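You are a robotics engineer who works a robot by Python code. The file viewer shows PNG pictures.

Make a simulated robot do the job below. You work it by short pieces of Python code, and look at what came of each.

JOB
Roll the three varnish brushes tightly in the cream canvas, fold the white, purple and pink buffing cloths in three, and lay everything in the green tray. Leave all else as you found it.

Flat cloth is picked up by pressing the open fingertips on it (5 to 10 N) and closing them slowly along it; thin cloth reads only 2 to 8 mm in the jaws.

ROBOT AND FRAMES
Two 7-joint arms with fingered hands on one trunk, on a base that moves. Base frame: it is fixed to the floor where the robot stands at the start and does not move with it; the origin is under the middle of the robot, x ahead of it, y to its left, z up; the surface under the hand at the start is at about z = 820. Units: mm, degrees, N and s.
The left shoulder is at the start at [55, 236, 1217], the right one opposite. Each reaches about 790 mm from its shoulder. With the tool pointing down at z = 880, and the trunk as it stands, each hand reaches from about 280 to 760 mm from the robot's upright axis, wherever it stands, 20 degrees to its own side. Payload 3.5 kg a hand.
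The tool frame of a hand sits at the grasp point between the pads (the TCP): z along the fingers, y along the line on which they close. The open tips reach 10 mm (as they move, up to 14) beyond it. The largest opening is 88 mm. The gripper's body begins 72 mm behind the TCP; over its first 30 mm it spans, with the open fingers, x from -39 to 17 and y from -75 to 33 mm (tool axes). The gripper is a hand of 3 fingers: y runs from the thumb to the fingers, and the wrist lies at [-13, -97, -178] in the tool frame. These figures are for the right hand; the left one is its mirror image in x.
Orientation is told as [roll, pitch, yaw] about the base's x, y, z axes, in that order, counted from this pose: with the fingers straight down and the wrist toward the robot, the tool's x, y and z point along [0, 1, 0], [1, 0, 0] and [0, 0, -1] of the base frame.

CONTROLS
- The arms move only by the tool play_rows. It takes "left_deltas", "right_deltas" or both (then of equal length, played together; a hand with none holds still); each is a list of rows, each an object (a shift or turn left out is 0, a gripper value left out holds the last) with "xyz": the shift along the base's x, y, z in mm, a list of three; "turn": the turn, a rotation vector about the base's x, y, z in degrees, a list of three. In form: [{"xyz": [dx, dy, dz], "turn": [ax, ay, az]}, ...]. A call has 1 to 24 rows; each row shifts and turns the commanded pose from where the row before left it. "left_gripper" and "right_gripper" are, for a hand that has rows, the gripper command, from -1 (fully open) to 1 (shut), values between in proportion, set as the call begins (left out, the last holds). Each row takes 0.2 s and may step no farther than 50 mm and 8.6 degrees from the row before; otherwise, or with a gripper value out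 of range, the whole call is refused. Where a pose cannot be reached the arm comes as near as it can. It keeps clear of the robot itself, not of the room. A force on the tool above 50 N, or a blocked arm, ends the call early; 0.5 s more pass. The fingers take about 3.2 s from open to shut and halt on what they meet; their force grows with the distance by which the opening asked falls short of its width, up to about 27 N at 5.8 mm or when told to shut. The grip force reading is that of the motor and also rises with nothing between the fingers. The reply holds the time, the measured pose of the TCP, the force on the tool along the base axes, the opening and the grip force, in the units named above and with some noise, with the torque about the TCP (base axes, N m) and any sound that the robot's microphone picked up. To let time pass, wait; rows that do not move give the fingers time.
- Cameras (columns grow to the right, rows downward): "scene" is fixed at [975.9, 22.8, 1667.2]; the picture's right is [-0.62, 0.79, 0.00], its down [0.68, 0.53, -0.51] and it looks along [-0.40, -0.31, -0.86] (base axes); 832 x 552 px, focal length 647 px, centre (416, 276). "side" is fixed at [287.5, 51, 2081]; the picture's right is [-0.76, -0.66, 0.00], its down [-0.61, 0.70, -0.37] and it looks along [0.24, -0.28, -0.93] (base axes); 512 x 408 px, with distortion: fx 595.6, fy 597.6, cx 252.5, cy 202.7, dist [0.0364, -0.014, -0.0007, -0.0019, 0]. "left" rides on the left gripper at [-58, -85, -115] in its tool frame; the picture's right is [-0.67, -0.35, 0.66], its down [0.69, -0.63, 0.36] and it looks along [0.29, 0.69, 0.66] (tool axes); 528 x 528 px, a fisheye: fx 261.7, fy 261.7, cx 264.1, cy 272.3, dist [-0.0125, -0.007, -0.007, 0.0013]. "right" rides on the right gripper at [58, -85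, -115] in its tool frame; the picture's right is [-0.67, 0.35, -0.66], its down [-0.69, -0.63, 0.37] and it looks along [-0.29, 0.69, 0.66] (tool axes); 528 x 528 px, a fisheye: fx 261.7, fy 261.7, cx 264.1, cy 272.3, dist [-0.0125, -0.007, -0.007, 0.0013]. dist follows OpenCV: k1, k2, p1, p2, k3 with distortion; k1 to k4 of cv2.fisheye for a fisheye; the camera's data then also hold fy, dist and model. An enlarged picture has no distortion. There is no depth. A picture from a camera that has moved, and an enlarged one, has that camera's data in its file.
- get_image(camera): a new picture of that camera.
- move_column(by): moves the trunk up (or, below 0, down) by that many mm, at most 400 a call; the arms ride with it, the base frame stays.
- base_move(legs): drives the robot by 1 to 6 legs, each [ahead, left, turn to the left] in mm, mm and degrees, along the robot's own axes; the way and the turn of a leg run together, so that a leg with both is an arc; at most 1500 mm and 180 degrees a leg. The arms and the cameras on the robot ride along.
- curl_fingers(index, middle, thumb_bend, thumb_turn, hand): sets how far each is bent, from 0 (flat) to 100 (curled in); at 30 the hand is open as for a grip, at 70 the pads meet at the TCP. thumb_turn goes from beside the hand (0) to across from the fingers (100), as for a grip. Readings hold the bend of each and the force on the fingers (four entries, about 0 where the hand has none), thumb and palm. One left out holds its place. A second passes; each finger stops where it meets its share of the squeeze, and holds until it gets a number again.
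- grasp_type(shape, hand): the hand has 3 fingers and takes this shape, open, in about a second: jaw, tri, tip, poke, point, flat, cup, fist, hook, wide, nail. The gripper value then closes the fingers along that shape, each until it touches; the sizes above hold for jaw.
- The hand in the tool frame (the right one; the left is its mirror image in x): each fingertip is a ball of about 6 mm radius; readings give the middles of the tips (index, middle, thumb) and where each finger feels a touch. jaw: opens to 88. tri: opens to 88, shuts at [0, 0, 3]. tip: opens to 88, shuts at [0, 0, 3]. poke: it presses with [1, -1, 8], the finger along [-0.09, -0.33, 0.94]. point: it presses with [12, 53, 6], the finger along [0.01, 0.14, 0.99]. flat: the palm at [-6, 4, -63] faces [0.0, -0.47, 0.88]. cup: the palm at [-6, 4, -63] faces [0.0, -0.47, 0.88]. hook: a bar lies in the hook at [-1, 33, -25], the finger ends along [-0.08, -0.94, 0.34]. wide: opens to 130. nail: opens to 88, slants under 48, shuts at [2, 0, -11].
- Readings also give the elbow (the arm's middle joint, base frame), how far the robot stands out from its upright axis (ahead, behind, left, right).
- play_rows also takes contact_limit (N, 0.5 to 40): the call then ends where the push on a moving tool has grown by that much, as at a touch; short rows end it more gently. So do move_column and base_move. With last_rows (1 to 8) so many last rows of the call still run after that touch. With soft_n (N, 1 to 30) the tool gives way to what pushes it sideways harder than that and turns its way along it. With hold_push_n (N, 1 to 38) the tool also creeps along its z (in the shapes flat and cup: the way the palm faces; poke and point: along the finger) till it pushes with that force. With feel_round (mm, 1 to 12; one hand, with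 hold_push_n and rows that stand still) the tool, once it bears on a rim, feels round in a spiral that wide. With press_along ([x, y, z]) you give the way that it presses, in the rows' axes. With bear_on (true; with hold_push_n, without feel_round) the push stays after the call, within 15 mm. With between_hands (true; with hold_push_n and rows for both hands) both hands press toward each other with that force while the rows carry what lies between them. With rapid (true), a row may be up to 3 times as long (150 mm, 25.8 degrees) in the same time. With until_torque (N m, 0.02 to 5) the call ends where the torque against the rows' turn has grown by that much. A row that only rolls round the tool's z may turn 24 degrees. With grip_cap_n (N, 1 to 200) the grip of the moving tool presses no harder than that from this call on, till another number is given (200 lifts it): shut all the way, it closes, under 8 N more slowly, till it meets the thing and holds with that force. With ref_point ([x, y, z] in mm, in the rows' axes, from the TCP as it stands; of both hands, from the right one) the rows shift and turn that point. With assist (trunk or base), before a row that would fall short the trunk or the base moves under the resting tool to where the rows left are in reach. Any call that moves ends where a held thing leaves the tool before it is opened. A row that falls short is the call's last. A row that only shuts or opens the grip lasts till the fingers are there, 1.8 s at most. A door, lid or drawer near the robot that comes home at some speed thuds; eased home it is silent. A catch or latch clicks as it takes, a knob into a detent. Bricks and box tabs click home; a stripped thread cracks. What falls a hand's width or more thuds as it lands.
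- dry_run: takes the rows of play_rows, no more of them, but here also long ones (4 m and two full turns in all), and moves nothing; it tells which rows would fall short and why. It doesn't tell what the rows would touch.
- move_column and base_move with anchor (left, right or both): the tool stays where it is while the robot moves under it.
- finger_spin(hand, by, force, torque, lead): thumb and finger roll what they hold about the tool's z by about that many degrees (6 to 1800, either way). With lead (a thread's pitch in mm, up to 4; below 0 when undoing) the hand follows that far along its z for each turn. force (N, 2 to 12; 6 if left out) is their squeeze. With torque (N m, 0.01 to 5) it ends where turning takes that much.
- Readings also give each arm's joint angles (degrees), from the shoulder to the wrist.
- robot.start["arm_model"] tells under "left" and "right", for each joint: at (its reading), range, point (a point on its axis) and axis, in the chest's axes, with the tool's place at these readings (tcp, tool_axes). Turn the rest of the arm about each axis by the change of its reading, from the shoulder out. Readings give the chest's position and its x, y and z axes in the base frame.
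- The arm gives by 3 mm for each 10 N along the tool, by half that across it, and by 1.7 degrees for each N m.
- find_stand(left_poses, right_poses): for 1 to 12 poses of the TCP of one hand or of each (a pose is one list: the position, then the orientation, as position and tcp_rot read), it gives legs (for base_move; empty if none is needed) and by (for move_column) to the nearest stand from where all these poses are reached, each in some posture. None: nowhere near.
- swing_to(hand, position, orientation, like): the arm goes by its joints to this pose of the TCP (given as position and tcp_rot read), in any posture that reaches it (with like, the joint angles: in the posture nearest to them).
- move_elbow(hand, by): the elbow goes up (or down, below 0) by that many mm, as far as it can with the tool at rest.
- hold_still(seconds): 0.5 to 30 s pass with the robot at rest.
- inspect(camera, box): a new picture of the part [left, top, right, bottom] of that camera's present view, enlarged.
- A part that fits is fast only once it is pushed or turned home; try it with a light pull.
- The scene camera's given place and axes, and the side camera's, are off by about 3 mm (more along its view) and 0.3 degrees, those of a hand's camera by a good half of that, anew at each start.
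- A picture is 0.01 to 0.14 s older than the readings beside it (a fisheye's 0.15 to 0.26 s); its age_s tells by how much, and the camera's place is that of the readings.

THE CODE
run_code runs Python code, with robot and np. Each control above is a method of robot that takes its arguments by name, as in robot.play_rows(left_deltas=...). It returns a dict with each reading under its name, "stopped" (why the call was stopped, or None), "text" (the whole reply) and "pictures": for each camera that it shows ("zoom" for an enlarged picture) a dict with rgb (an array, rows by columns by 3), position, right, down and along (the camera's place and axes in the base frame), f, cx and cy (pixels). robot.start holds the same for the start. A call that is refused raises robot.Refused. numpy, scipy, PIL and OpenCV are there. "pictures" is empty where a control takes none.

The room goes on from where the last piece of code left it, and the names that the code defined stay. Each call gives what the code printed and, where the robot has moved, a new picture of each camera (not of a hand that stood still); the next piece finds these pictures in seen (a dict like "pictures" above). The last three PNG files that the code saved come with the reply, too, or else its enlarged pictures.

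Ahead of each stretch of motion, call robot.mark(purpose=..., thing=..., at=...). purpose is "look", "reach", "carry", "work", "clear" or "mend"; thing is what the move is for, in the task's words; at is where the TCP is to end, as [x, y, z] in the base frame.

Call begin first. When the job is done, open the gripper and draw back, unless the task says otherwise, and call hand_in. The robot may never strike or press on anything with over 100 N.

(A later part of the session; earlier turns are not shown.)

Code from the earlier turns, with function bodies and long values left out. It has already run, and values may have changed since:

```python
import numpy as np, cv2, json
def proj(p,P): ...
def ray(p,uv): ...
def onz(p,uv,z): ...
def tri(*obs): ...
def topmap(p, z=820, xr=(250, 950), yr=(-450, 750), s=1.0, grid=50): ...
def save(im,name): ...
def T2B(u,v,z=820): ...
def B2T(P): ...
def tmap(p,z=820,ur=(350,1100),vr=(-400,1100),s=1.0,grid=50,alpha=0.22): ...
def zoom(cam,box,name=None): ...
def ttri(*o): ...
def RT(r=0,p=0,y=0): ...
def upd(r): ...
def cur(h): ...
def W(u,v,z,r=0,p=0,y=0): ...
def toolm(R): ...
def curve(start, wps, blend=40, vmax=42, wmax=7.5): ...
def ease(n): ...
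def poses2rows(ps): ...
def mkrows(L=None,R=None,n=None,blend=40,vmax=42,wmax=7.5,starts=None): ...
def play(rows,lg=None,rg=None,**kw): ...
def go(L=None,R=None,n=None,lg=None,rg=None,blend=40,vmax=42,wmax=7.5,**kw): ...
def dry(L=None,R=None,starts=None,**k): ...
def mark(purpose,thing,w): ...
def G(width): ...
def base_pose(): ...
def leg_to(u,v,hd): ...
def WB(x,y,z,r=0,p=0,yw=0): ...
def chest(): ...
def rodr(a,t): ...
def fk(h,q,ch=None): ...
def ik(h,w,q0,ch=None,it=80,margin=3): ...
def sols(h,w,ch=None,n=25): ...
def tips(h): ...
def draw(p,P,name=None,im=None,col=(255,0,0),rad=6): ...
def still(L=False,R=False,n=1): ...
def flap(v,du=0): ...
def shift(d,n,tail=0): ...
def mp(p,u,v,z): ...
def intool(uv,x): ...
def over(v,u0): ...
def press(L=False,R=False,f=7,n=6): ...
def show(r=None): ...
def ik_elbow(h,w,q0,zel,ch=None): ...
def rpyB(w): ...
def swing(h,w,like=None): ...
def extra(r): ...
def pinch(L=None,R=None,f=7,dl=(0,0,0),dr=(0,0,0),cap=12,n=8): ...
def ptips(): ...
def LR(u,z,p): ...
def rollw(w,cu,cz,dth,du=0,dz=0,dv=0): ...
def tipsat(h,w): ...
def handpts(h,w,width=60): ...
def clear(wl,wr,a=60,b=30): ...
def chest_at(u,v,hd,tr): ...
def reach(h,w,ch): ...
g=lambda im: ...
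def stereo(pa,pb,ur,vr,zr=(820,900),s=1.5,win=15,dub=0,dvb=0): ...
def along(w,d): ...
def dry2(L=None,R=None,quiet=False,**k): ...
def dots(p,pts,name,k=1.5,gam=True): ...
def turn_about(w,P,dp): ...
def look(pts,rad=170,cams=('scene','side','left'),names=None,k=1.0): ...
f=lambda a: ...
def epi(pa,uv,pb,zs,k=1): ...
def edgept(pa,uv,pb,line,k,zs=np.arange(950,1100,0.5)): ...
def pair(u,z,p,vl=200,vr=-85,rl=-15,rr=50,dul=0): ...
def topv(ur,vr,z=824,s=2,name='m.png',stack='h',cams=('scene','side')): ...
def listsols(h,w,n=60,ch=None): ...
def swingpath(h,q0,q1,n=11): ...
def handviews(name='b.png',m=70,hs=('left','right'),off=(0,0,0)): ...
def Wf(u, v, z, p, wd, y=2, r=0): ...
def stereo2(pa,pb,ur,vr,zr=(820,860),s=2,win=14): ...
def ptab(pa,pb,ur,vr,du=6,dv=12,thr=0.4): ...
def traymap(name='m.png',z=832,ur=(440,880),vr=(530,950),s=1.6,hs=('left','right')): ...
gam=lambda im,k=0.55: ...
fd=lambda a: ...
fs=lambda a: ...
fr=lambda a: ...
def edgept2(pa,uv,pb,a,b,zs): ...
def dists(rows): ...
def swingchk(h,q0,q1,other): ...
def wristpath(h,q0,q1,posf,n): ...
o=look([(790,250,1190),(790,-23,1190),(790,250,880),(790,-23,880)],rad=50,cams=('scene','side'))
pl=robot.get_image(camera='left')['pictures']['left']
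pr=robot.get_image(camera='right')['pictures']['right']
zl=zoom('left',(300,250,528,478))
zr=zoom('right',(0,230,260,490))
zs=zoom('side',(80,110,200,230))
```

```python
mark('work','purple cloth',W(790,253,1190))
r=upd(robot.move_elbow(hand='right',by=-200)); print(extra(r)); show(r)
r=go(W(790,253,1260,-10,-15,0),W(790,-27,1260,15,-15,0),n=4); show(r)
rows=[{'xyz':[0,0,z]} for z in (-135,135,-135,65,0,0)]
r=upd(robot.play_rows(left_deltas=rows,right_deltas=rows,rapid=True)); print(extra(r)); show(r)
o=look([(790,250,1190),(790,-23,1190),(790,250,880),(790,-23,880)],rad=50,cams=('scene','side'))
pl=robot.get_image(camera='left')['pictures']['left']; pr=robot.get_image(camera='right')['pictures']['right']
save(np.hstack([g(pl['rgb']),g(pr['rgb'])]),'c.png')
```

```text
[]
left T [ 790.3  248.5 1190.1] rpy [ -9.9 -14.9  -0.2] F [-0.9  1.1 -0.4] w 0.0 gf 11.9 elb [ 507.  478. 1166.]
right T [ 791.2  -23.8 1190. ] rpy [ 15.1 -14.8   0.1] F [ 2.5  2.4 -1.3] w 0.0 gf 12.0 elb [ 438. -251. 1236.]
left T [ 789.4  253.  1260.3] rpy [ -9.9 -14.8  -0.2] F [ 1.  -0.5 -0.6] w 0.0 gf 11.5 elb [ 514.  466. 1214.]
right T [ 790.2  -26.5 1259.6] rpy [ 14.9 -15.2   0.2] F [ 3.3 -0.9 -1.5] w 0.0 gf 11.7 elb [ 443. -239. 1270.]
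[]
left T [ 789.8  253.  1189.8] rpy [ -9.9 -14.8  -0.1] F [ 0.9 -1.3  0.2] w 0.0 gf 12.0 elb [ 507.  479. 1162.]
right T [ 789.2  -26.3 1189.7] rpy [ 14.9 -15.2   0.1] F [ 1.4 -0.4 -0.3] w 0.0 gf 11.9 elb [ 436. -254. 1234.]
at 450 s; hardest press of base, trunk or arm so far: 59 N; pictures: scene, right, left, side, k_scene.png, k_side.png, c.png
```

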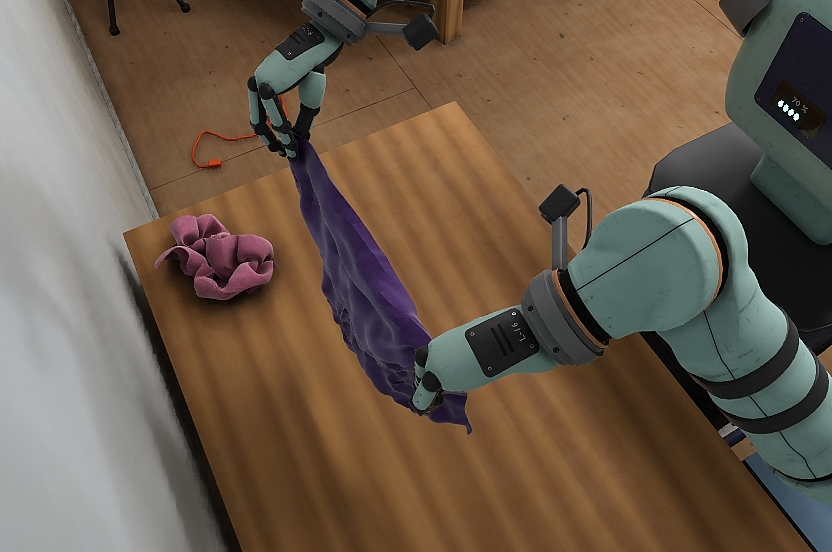

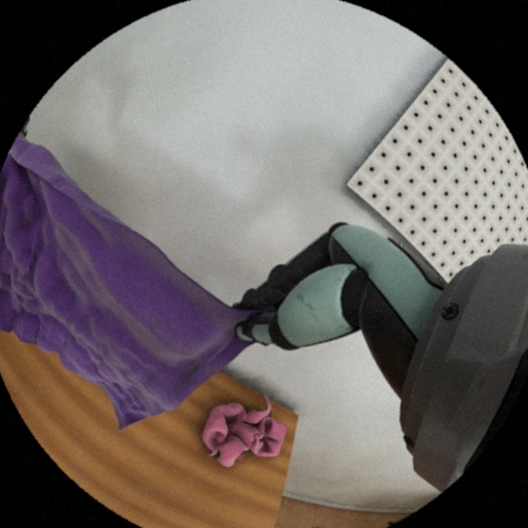

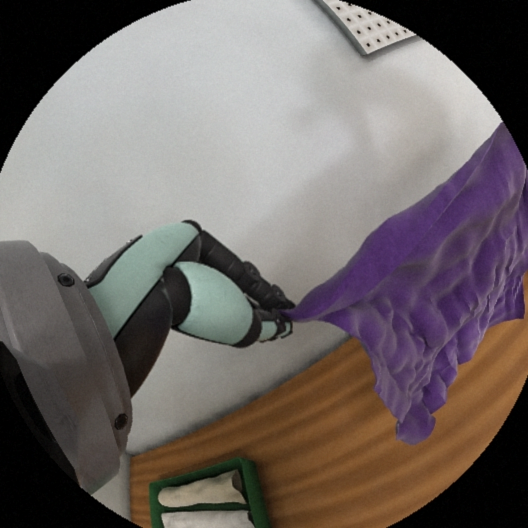

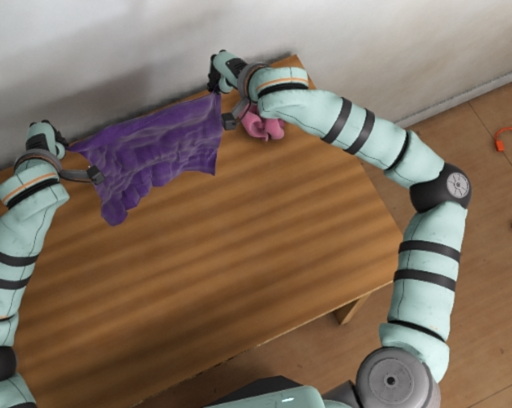

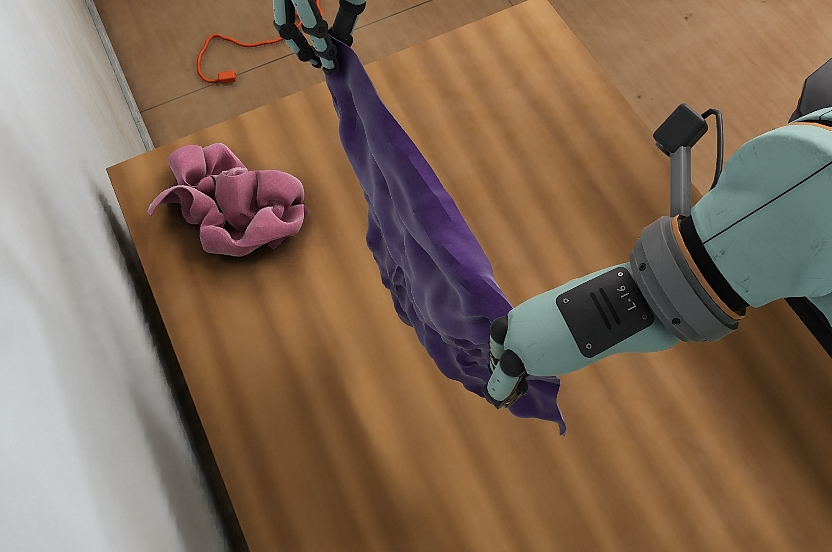

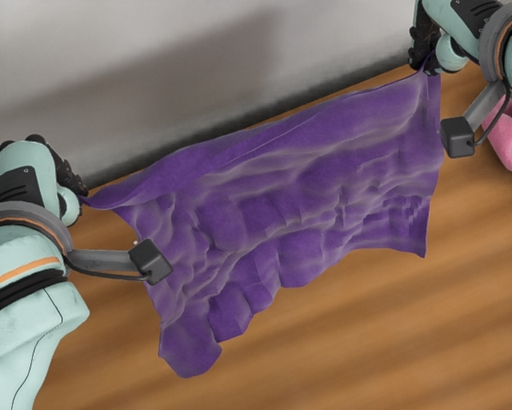

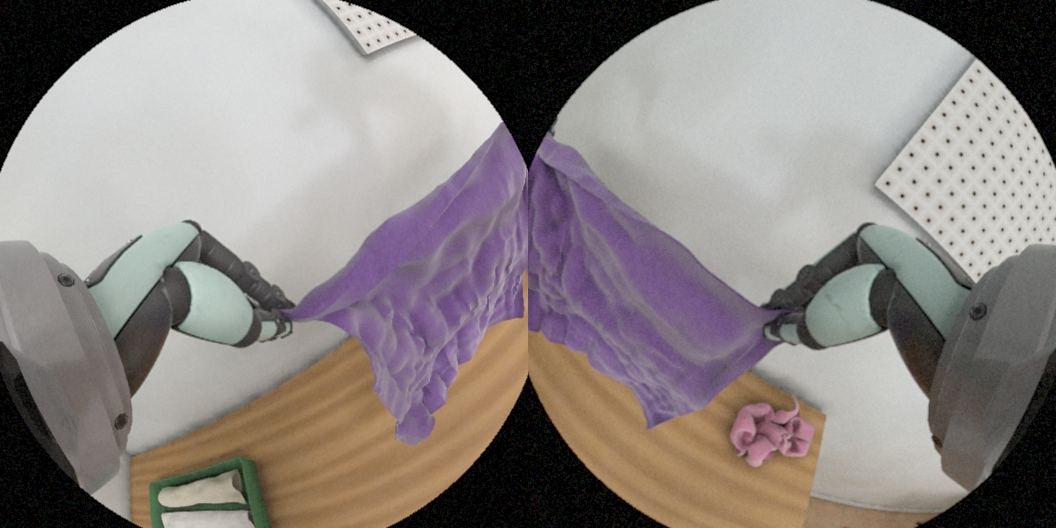

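```python
zl=zoom('left',(270,200,450,380)); zr=zoom('right',(0,110,260,370))
save(np.hstack([g(zl['rgb']),g(zr['rgb'])]),'c.png')
zs=zoom('side',(55,95,175,190)); save(g(zs['rgb']),'b.png')
zc=zoom('scene',(280,130,520,450)); save(g(zc['rgb']),'a.png')
print(ttri((o['side'],(426,257)),(pl,(524,317))))
print(ttri((o['side'],(186,378)),(pl,(415,445))))
print(ttri((o['side'],(160,356)),(o['scene'],(563,435))))
```

```text
(array([761.9,   2.6, 909.2]), [2.5, 2.5])
(array([723.4, 239.8, 967.9]), [0.7, 0.7])
(array([739.3, 254.1, 992.6]), [2.9, 2.9])
at 450 s; hardest press of base, trunk or arm so far: 59 N; pictures: c.png, b.png, a.png
```

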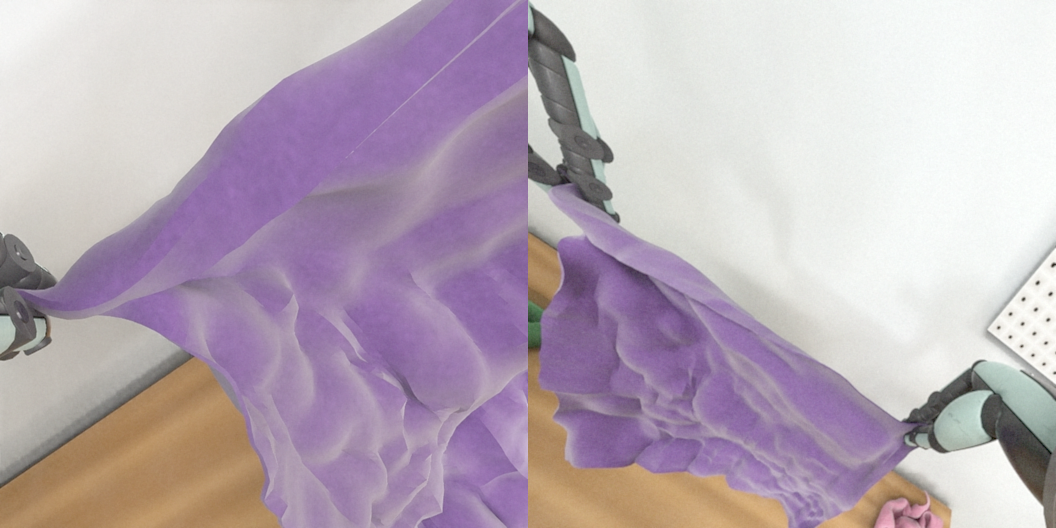

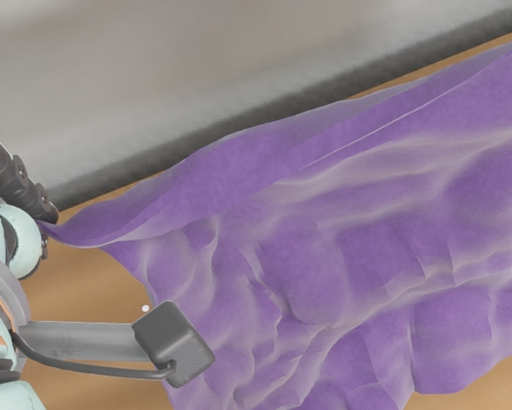

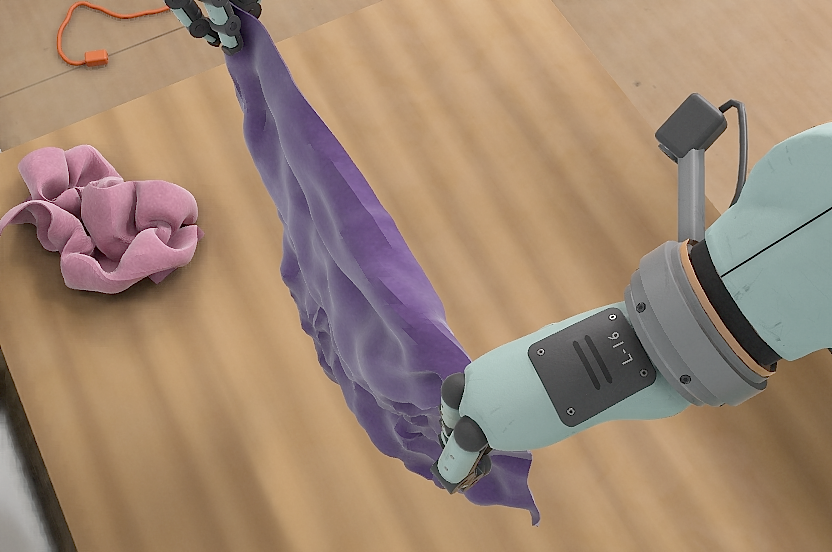

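```python
print(dry2(W(660,253,1190,-10,-15,0),W(660,-27,1190,15,-15,0)))
mark('work','purple cloth',W(790,253,1190))
rows=[{'xyz':[float(x) for x in T2B(u,0,z)]} for u,z in ((-130,30),(130,-30),(-130,30),(130,-30),(0,0),(0,0),(0,0),(0,0))]
print(rows[0])
r=upd(robot.play_rows(left_deltas=rows,right_deltas=rows,rapid=True)); print(extra(r)); show(r)
o=look([(790,250,1190),(790,-23,1190),(790,250,880),(790,-23,880)],rad=50,cams=('scene','side'))
pl=robot.get_image(camera='left')['pictures']['left']; pr=robot.get_image(camera='right')['pictures']['right']
save(np.hstack([g(pl['rgb']),g(pr['rgb'])]),'c.png')
```

```text
4 rows: every row is in reach
True
{'xyz': [-119.30810133891755, 51.62922578252147, 30.0]}
[]
left T [ 789.6  253.4 1189.5] rpy [-10.2 -15.   -0. ] F [ 0.8 -1.   0.8] w 0.0 gf 11.9 elb [ 505.  472. 1154.]
right T [ 789.8  -26.1 1189.7] rpy [ 15.2 -15.2  -0.1] F [ 3.6  1.2 -1.2] w 0.0 gf 12.0 elb [ 435. -253. 1233.]
at 454 s; hardest press of base, trunk or arm so far: 59 N; pictures: scene, side, k_scene.png, k_side.png, c.png
```

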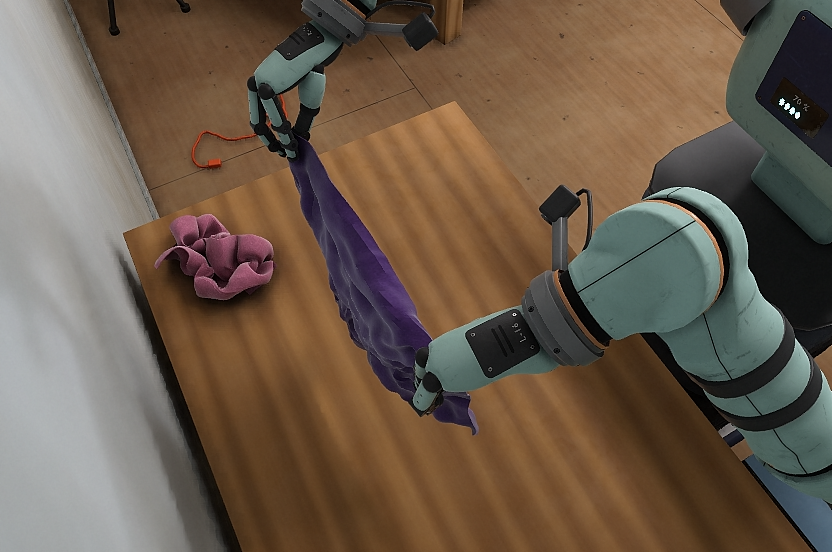

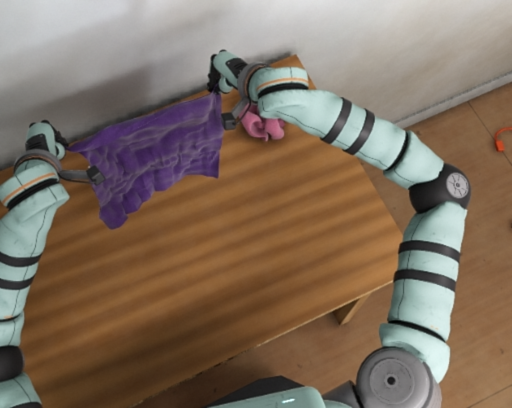

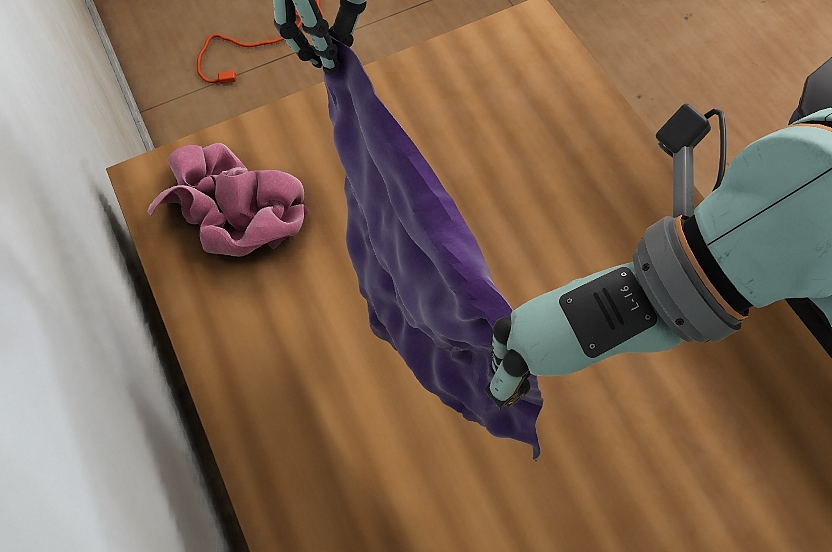

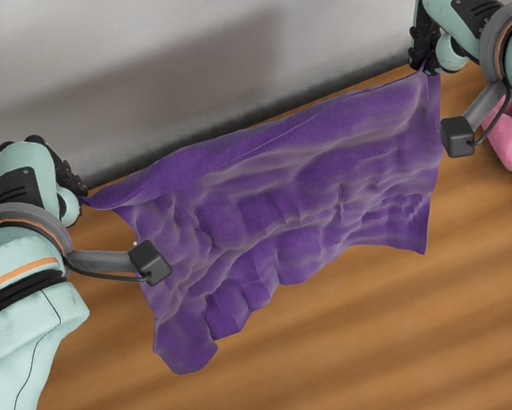

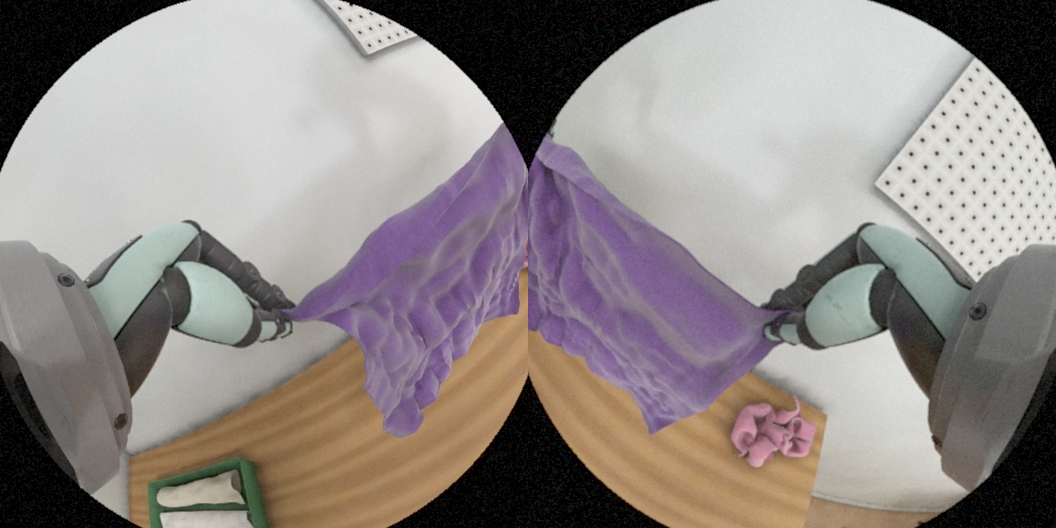

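```python
def pp(u,z,p,vl=253,vr=-27,rl=-10,rr=15,dz=0,du=0,yl=0,yr=0): return W(u+du,vl,z+dz,rl,p,yl),W(u,vr,z,rr,p,yr)
wp=[pp(875,1125,-18),pp(800,1052,-22),pp(690,990,-28),pp(590,915,-30)]
L=[w[0] for w in wp]; R=[w[1] for w in wp]
if dry2(L,R,n=22):
    mark('work','purple cloth',L[-1])
    r=go(L[0],R[0],n=7); show(r)
    r=go(L[1:],R[1:],n=18); show(r)
    o=topv((540,900),(-80,310),z=824,s=2)
```

```text
22 rows: every row is in reach
left T [ 875.1  252.8 1125.2] rpy [ -9.9 -17.8   0. ] F [-0.2  0.2  1.1] w 0.0 gf 11.9 elb [ 508.  448. 1152.]
right T [ 874.4  -26.5 1125.5] rpy [ 14.7 -17.8   0.2] F [ 2.7  2.7 -2.2] w 0.0 gf 11.9 elb [ 473. -203. 1195.]
left T [589.  253.1 915.4] rpy [ -9.9 -30.2   0.1] F [-0.5 -0.6  0.4] w 0.0 gf 12.2 elb [300. 550. 948.]
right T [589.2 -27.1 914.7] rpy [ 15.3 -30.2  -0.4] F [ 1.6  1.8 -2.7] w 0.0 gf 12.2 elb [ 237. -305. 1042.]
at 463 s; hardest press of base, trunk or arm so far: 59 N; pictures: scene, right, left, side, m.png
```

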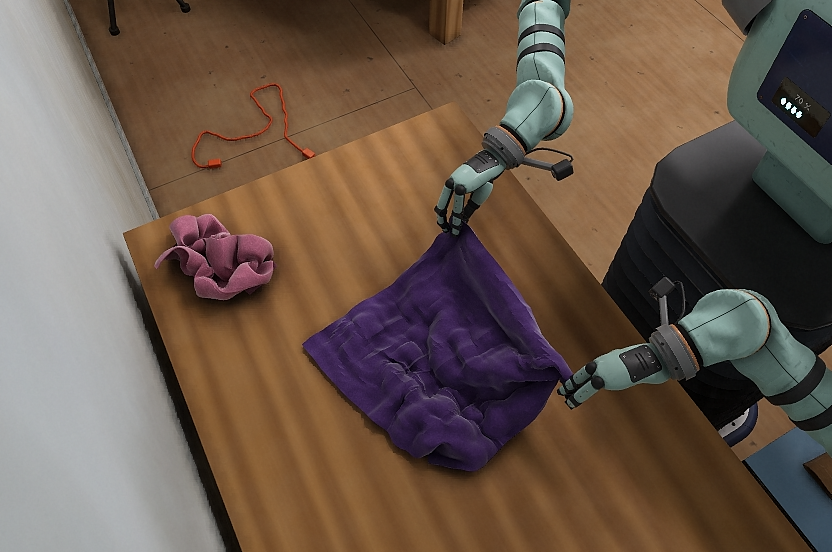

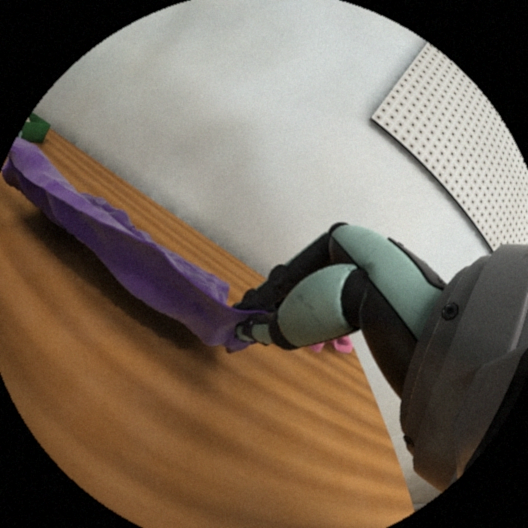

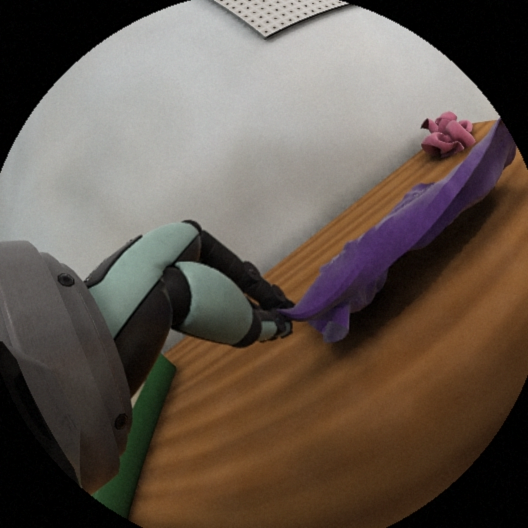

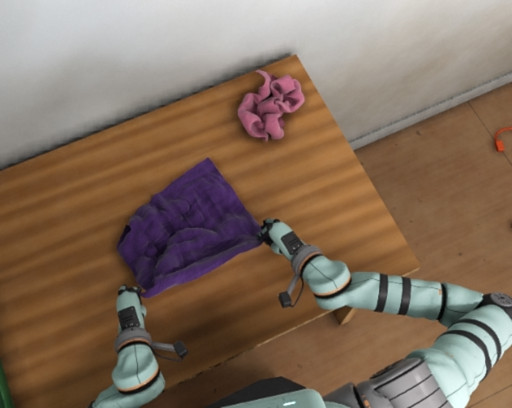

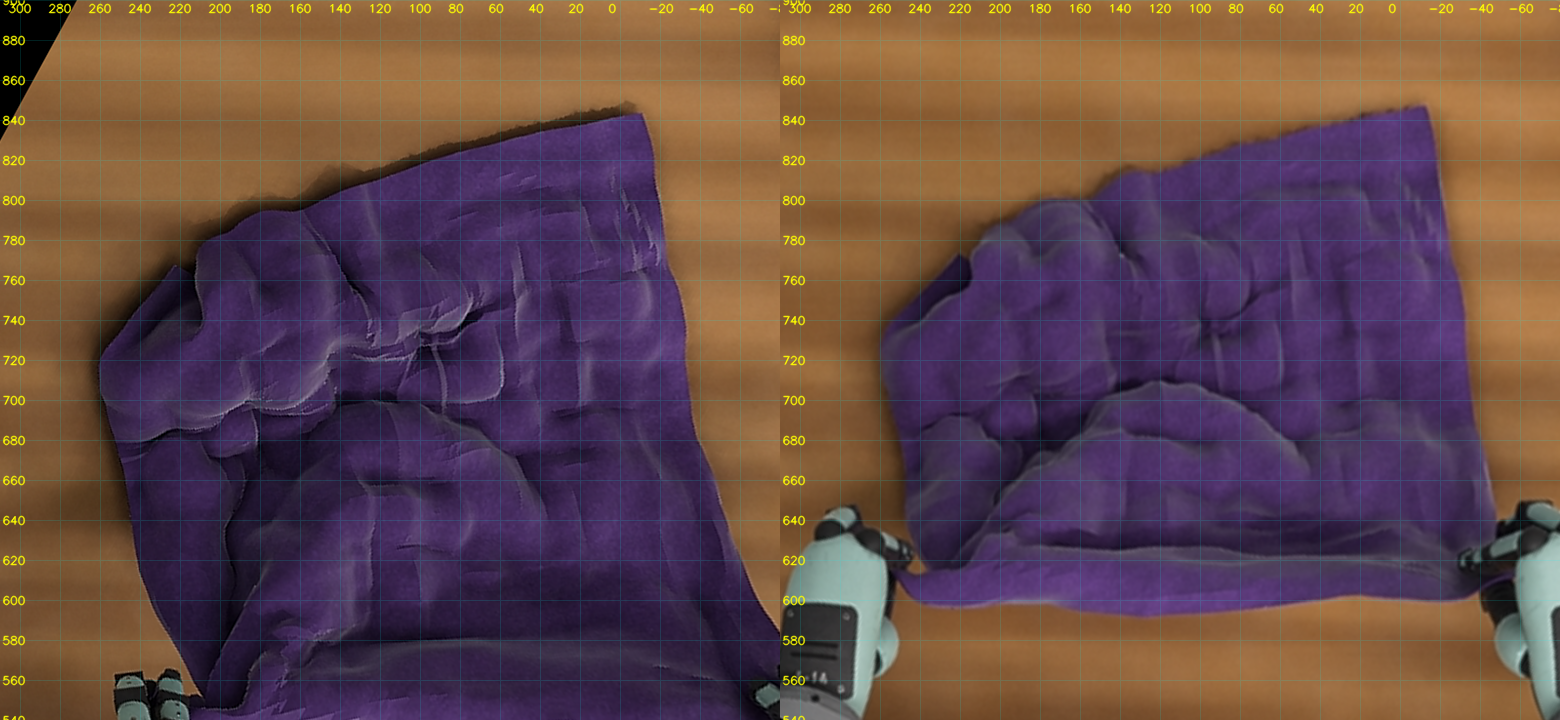

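```python
o=look([(740,230,835)],rad=85,cams=('scene','side','left'))
for c in ('scene','side'): save(gam(o[c]['rgb'],0.6),'k_%s.png'%c)
```

```text
at 463 s; hardest press of base, trunk or arm so far: 59 N; pictures: k_left.png, k_scene.png, k_side.png
```

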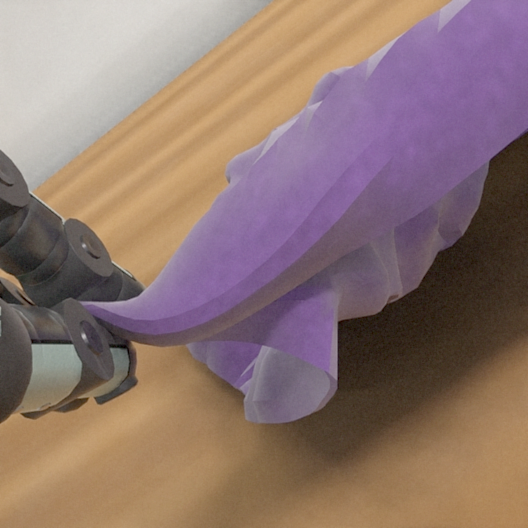

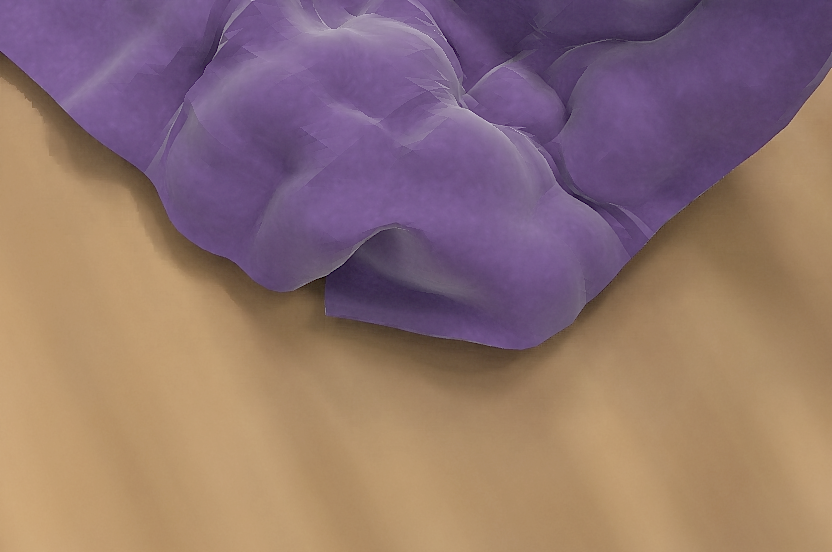

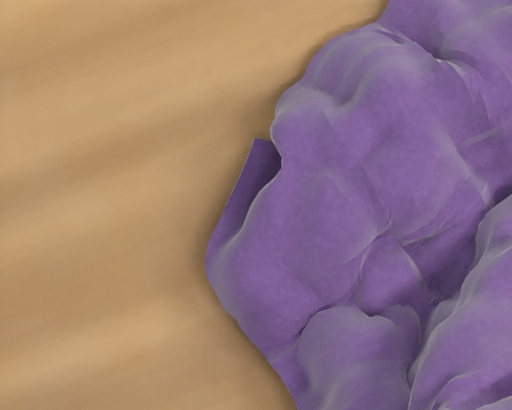

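```python
Lw,Rw=pp(550,846,-18,vl=240,vr=-40)
mark('work','purple cloth',Lw)
r=upd(robot.move_elbow(hand='left',by=110)); print(extra(r))
if dry2(Lw,Rw,n=7):
    r=go(Lw,Rw,n=7); show(r)
    o=topv((500,860),(-90,300),z=824,s=2)
```

```text
[]
7 rows: every row is in reach
left T [549.3 240.  847. ] rpy [-10.3 -17.8   0. ] F [-0.9 -0.9  2.5] w 0.0 gf 12.3 elb [ 412.  567. 1036.]
right T [549.4 -40.2 846.7] rpy [ 14.9 -18.3   0.2] F [ 2.4  1.2 -1.9] w 0.0 gf 12.2 elb [ 227. -314. 1051.]
at 466 s; hardest press of base, trunk or arm so far: 59 N; pictures: scene, right, left, side, m.png
```

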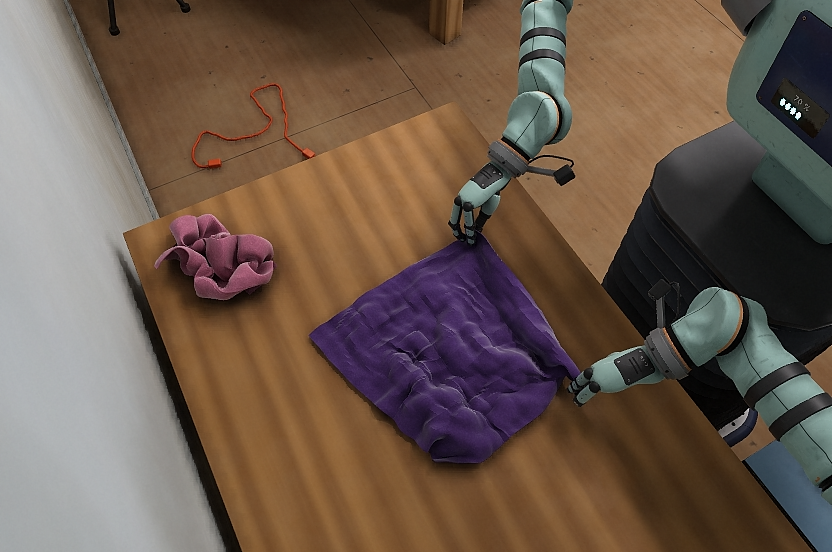

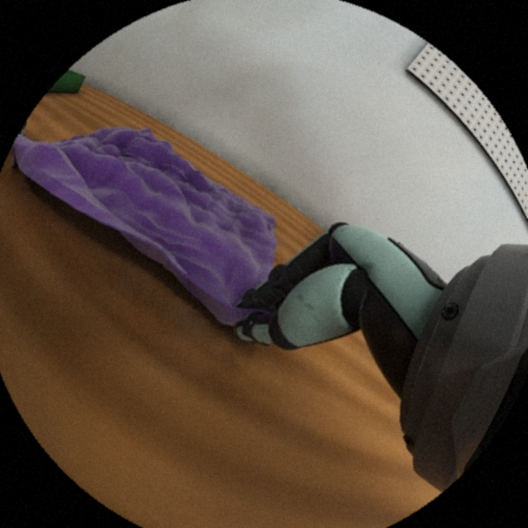

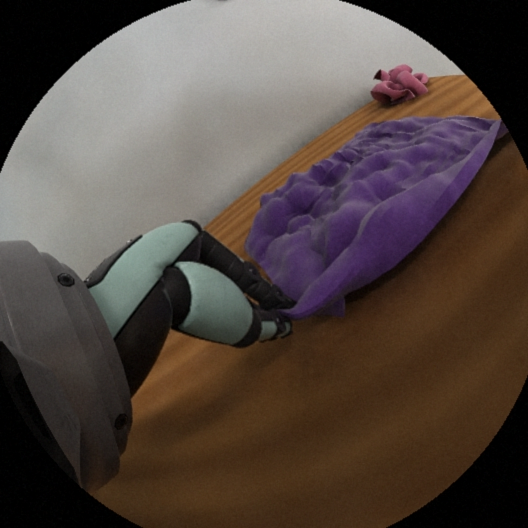

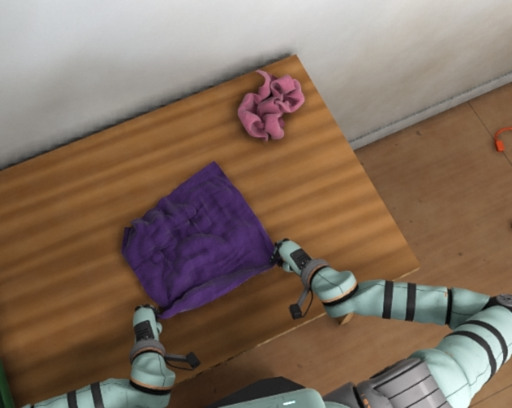

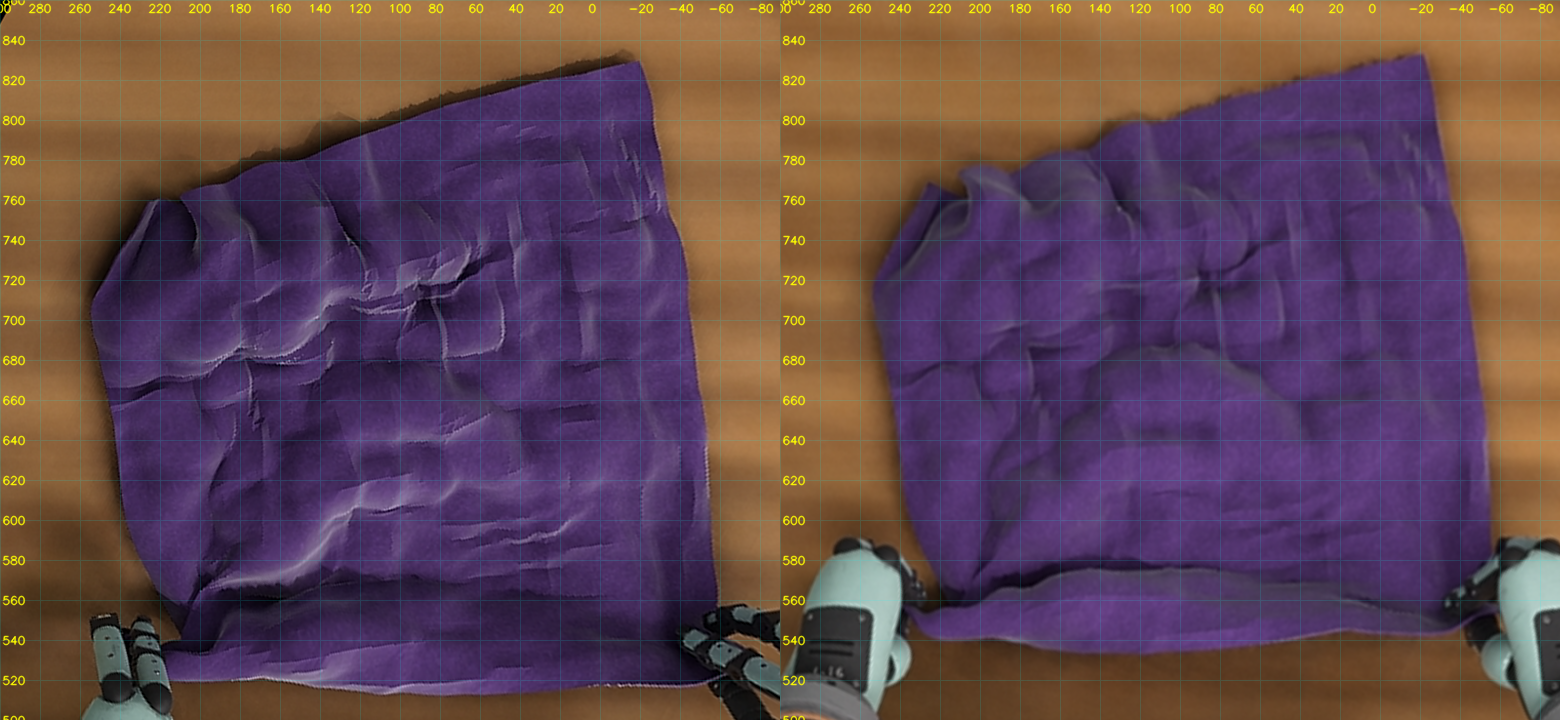

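```python
show()
o=look([(740,230,835)],rad=75,cams=('scene','side'))
for c in ('scene','side'): save(gam(o[c]['rgb'],0.6),'k_%s.png'%c)
hv=handviews(m=110)
```

```text
left T [549.3 240.  847. ] rpy [-10.3 -17.8   0. ] F [-0.9 -0.9  2.5] w 0.0 gf 12.3 elb [ 412.  567. 1036.]
right T [549.4 -40.2 846.7] rpy [ 14.9 -18.3   0.2] F [ 2.4  1.2 -1.9] w 0.0 gf 12.2 elb [ 227. -314. 1051.]
at 466 s; hardest press of base, trunk or arm so far: 59 N; pictures: k_scene.png, k_side.png, b.png
```

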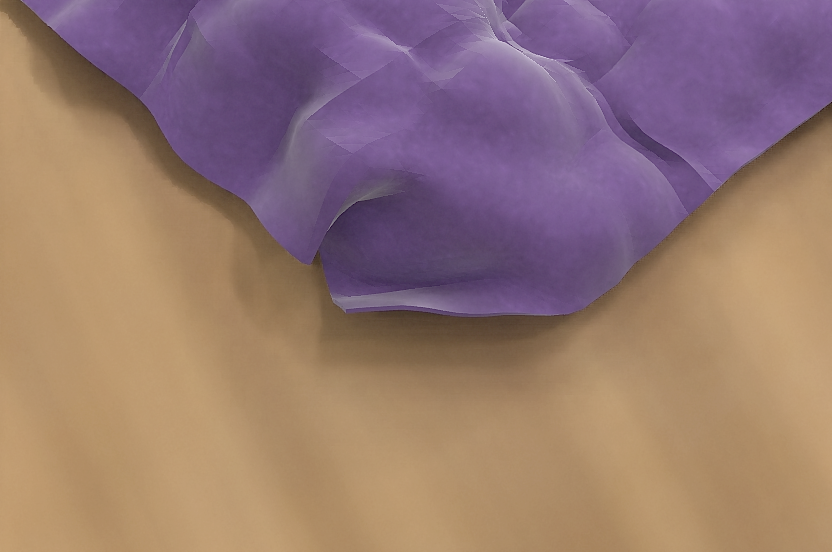

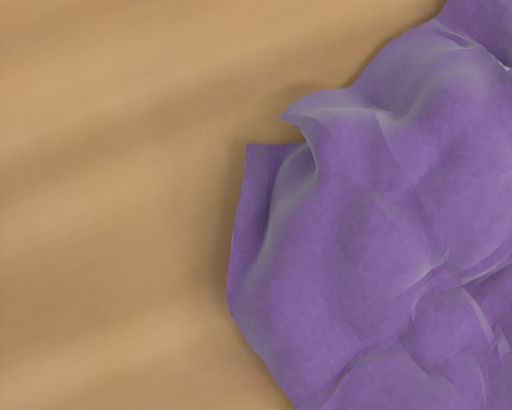

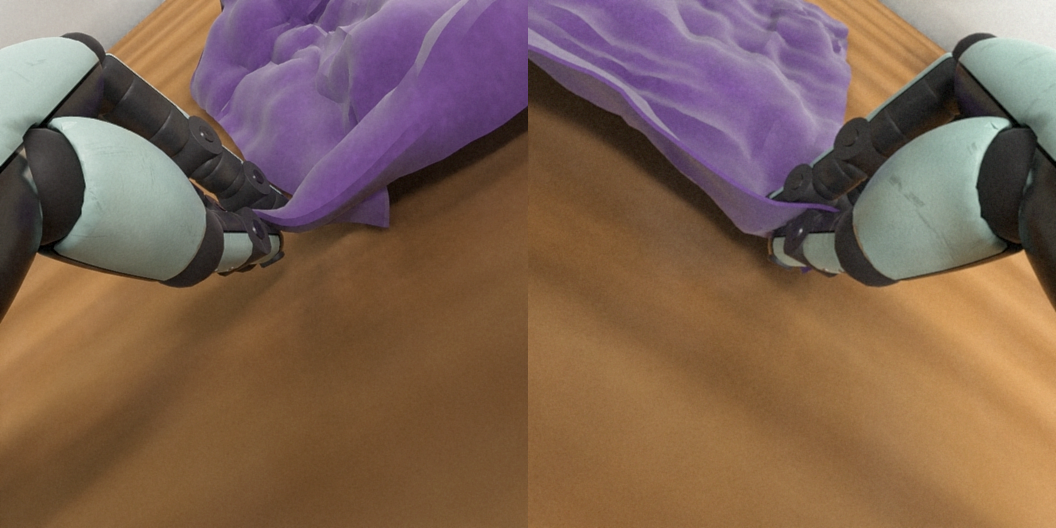

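```python
sc,sd=o['scene'],o['side']
print('corner',ttri((sc,(345,312)),(sd,(247,144))))
print('corner b',ttri((sc,(332,297)),(sd,(247,144))))
print('bend',ttri((sc,(582,310)),(sd,(229,312))))
print('pleat tip',ttri((sc,(311,264)),(sd,(281,115))))
zs=np.arange(820,880,0.5)
for uv in [(400,311),(470,316),(530,315),(570,313)]:
    print('left edge',edgept(sc,uv,sd,((247,144),(227,295)),1,zs))
for uv in [(330,290),(324,270)]:
    print('far edge',edgept(sc,uv,sd,((247,144),(305,143)),1,zs))
for uv in [(620,275),(660,240),(690,212)]:
    print('left edge near',edgept(sc,uv,sd,((232,318),(292,408)),1,zs))
z1=zoom('scene',(410,425,490,478)); z2=zoom('side',(112,205,162,262))
save(gam(z1['rgb'],0.55),'a.png'); save(gam(z2['rgb'],0.55),'b.png')
```

```text
corner (array([762.4, 226.8, 836.6]), [2.3, 2.3])
corner b (array([762.7, 224.6, 838.5]), [0.2, 0.2])
bend (array([707.7, 255.3, 834.4]), [2.4, 2.4])
pleat tip (array([765. , 212.3, 841.4]), [2.9, 2.9])
left edge [748.  234.5 831.5]
left edge [732.2 243.8 829. ]
left edge [718.3 251.1 829. ]
left edge [709.1 255.8 830. ]
far edge [762.2 222.2 837. ]
far edge [760.5 216.2 834. ]
left edge near [690.1 251.8 820. ]
left edge near [675.7 249.  820. ]
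left edge near [664.6 246.5 820. ]
at 466 s; hardest press of base, trunk or arm so far: 59 N; pictures: a.png, b.png
```

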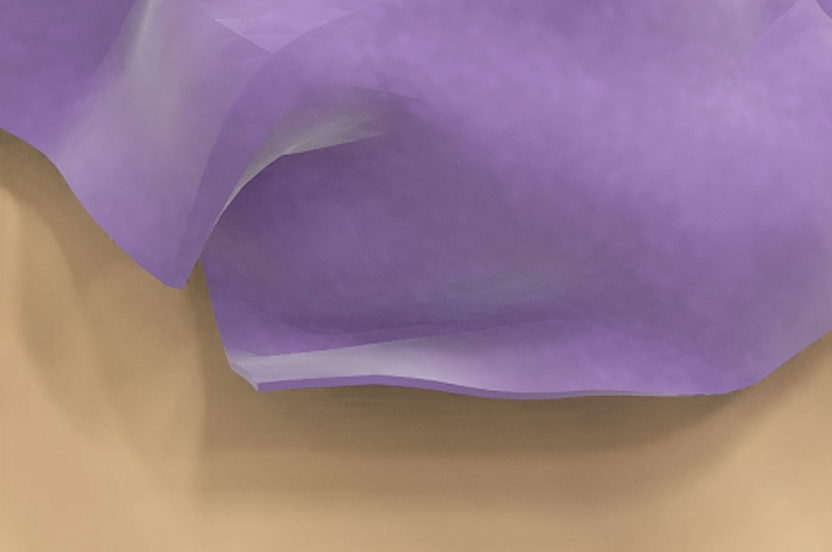

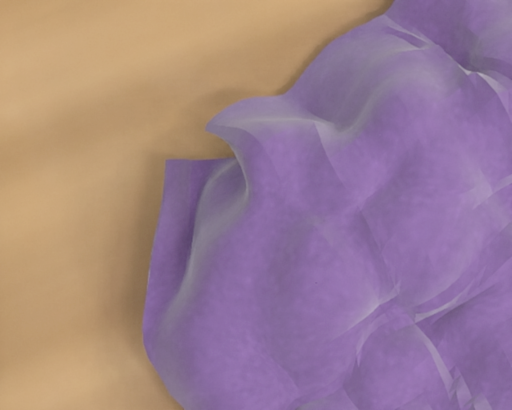

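```python
def Wtip(u,v,z,r,p,y,tv=(-2,49.5,2.5)):
    w=W(u,v,z,r,p,y); return along(w,tuple(-np.array(tv,float)))
pre=Wtip(746,228,868,0,15,38); dn=Wtip(745.5,227.5,829,0,15,38); end=Wtip(815,262,829,0,15,55)
print(B2T(pre[0]),B2T(end[0]),[clear(cur('left'),w,0,88) for w in (pre,dn,end)])
up=W(545,-42,895,13,-16,2); mid=W(640,90,915,5,0,22)
ok=dry2(R=[up,mid,pre,dn,end])
```

```text
[707.60114058 200.53755949 883.2263573 ] [786.30822866 224.51079754 844.2263573 ] [(91.9, 1, 7), (69.1, 1, 7), (138.2, 1, 7)]
13 rows: right hand would fall short: row 12, 13 (row 12: the arm is stretched; short by 20.0 mm and 4.0 degrees; the last pose is in reach with the trunk moved by -150.0 mm; with assist the robot looks for a place from which the rows are in reach)
at 466 s; hardest press of base, trunk or arm so far: 59 N; pictures: scene, side
```

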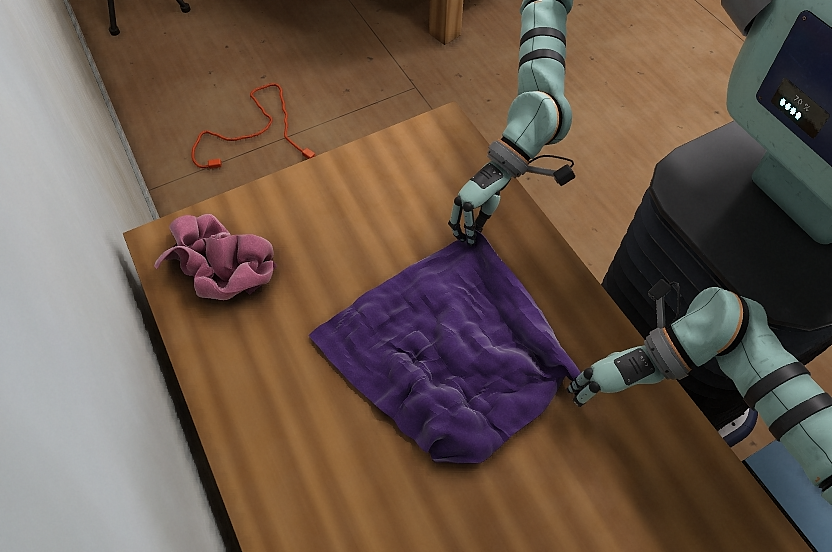

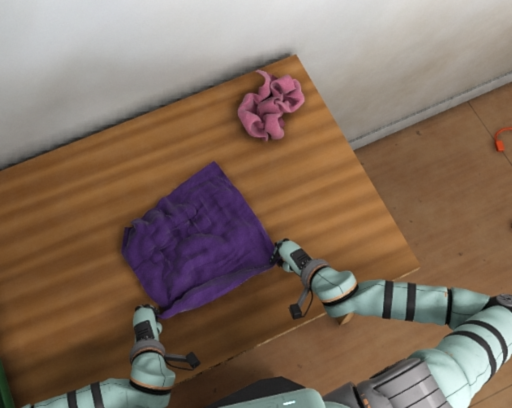

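```python
end=Wtip(782,265,829,0,11,45)
Lend=W(516,239,843,-10,-18,3)
ok=dry2(R=[up,mid,pre,dn,end]); print(dry2(L=Lend))
if ok:
    mark('clear','purple cloth',up)
    r=play(still(False,True,4),rg=G(26))
    r=go(R=up,n=4); show(r)
    mark('reach','purple cloth',pre)
    r=go(R=[mid,pre],n=11,rg=-1); show(r)
    o=look([(746,228,835)],rad=80,cams=('scene','right'))
    ptips('right')
```

```text
12 rows: every row is in reach
1 rows: every row is in reach
True
left T [549.7 240.6 846.6] rpy [-10.2 -17.9   0.1] F [-1.2  0.9  3. ] w 0.0 gf 11.8 elb [ 412.  567. 1035.]
right T [544.8 -42.4 895.4] rpy [ 13.2 -15.9   2. ] F [ 1.6 -1.6 -1.3] w 26.5 gf 0.0 elb [ 243. -331. 1090.]
left T [549.6 241.4 846.5] rpy [-10.3 -17.9   0.1] F [-1.5  1.2  2. ] w 0.0 gf 12.1 elb [ 410.  568. 1036.]
right T [707.4 202.2 882.4] rpy [ 0.  15.2 37.8] F [ 0.1  1.  -0.2] w 86.9 gf 0.1 elb [ 494.  -59. 1108.]
Traceback (most recent call last):
  File "code180", line 11, in <module>
    ptips('right')
    ~~~~~^^^^^^^^^
TypeError: ptips() takes 0 positional arguments but 1 was given
at 472 s; hardest press of base, trunk or arm so far: 59 N; pictures: scene, right, side, k_scene.png, k_right.png
```

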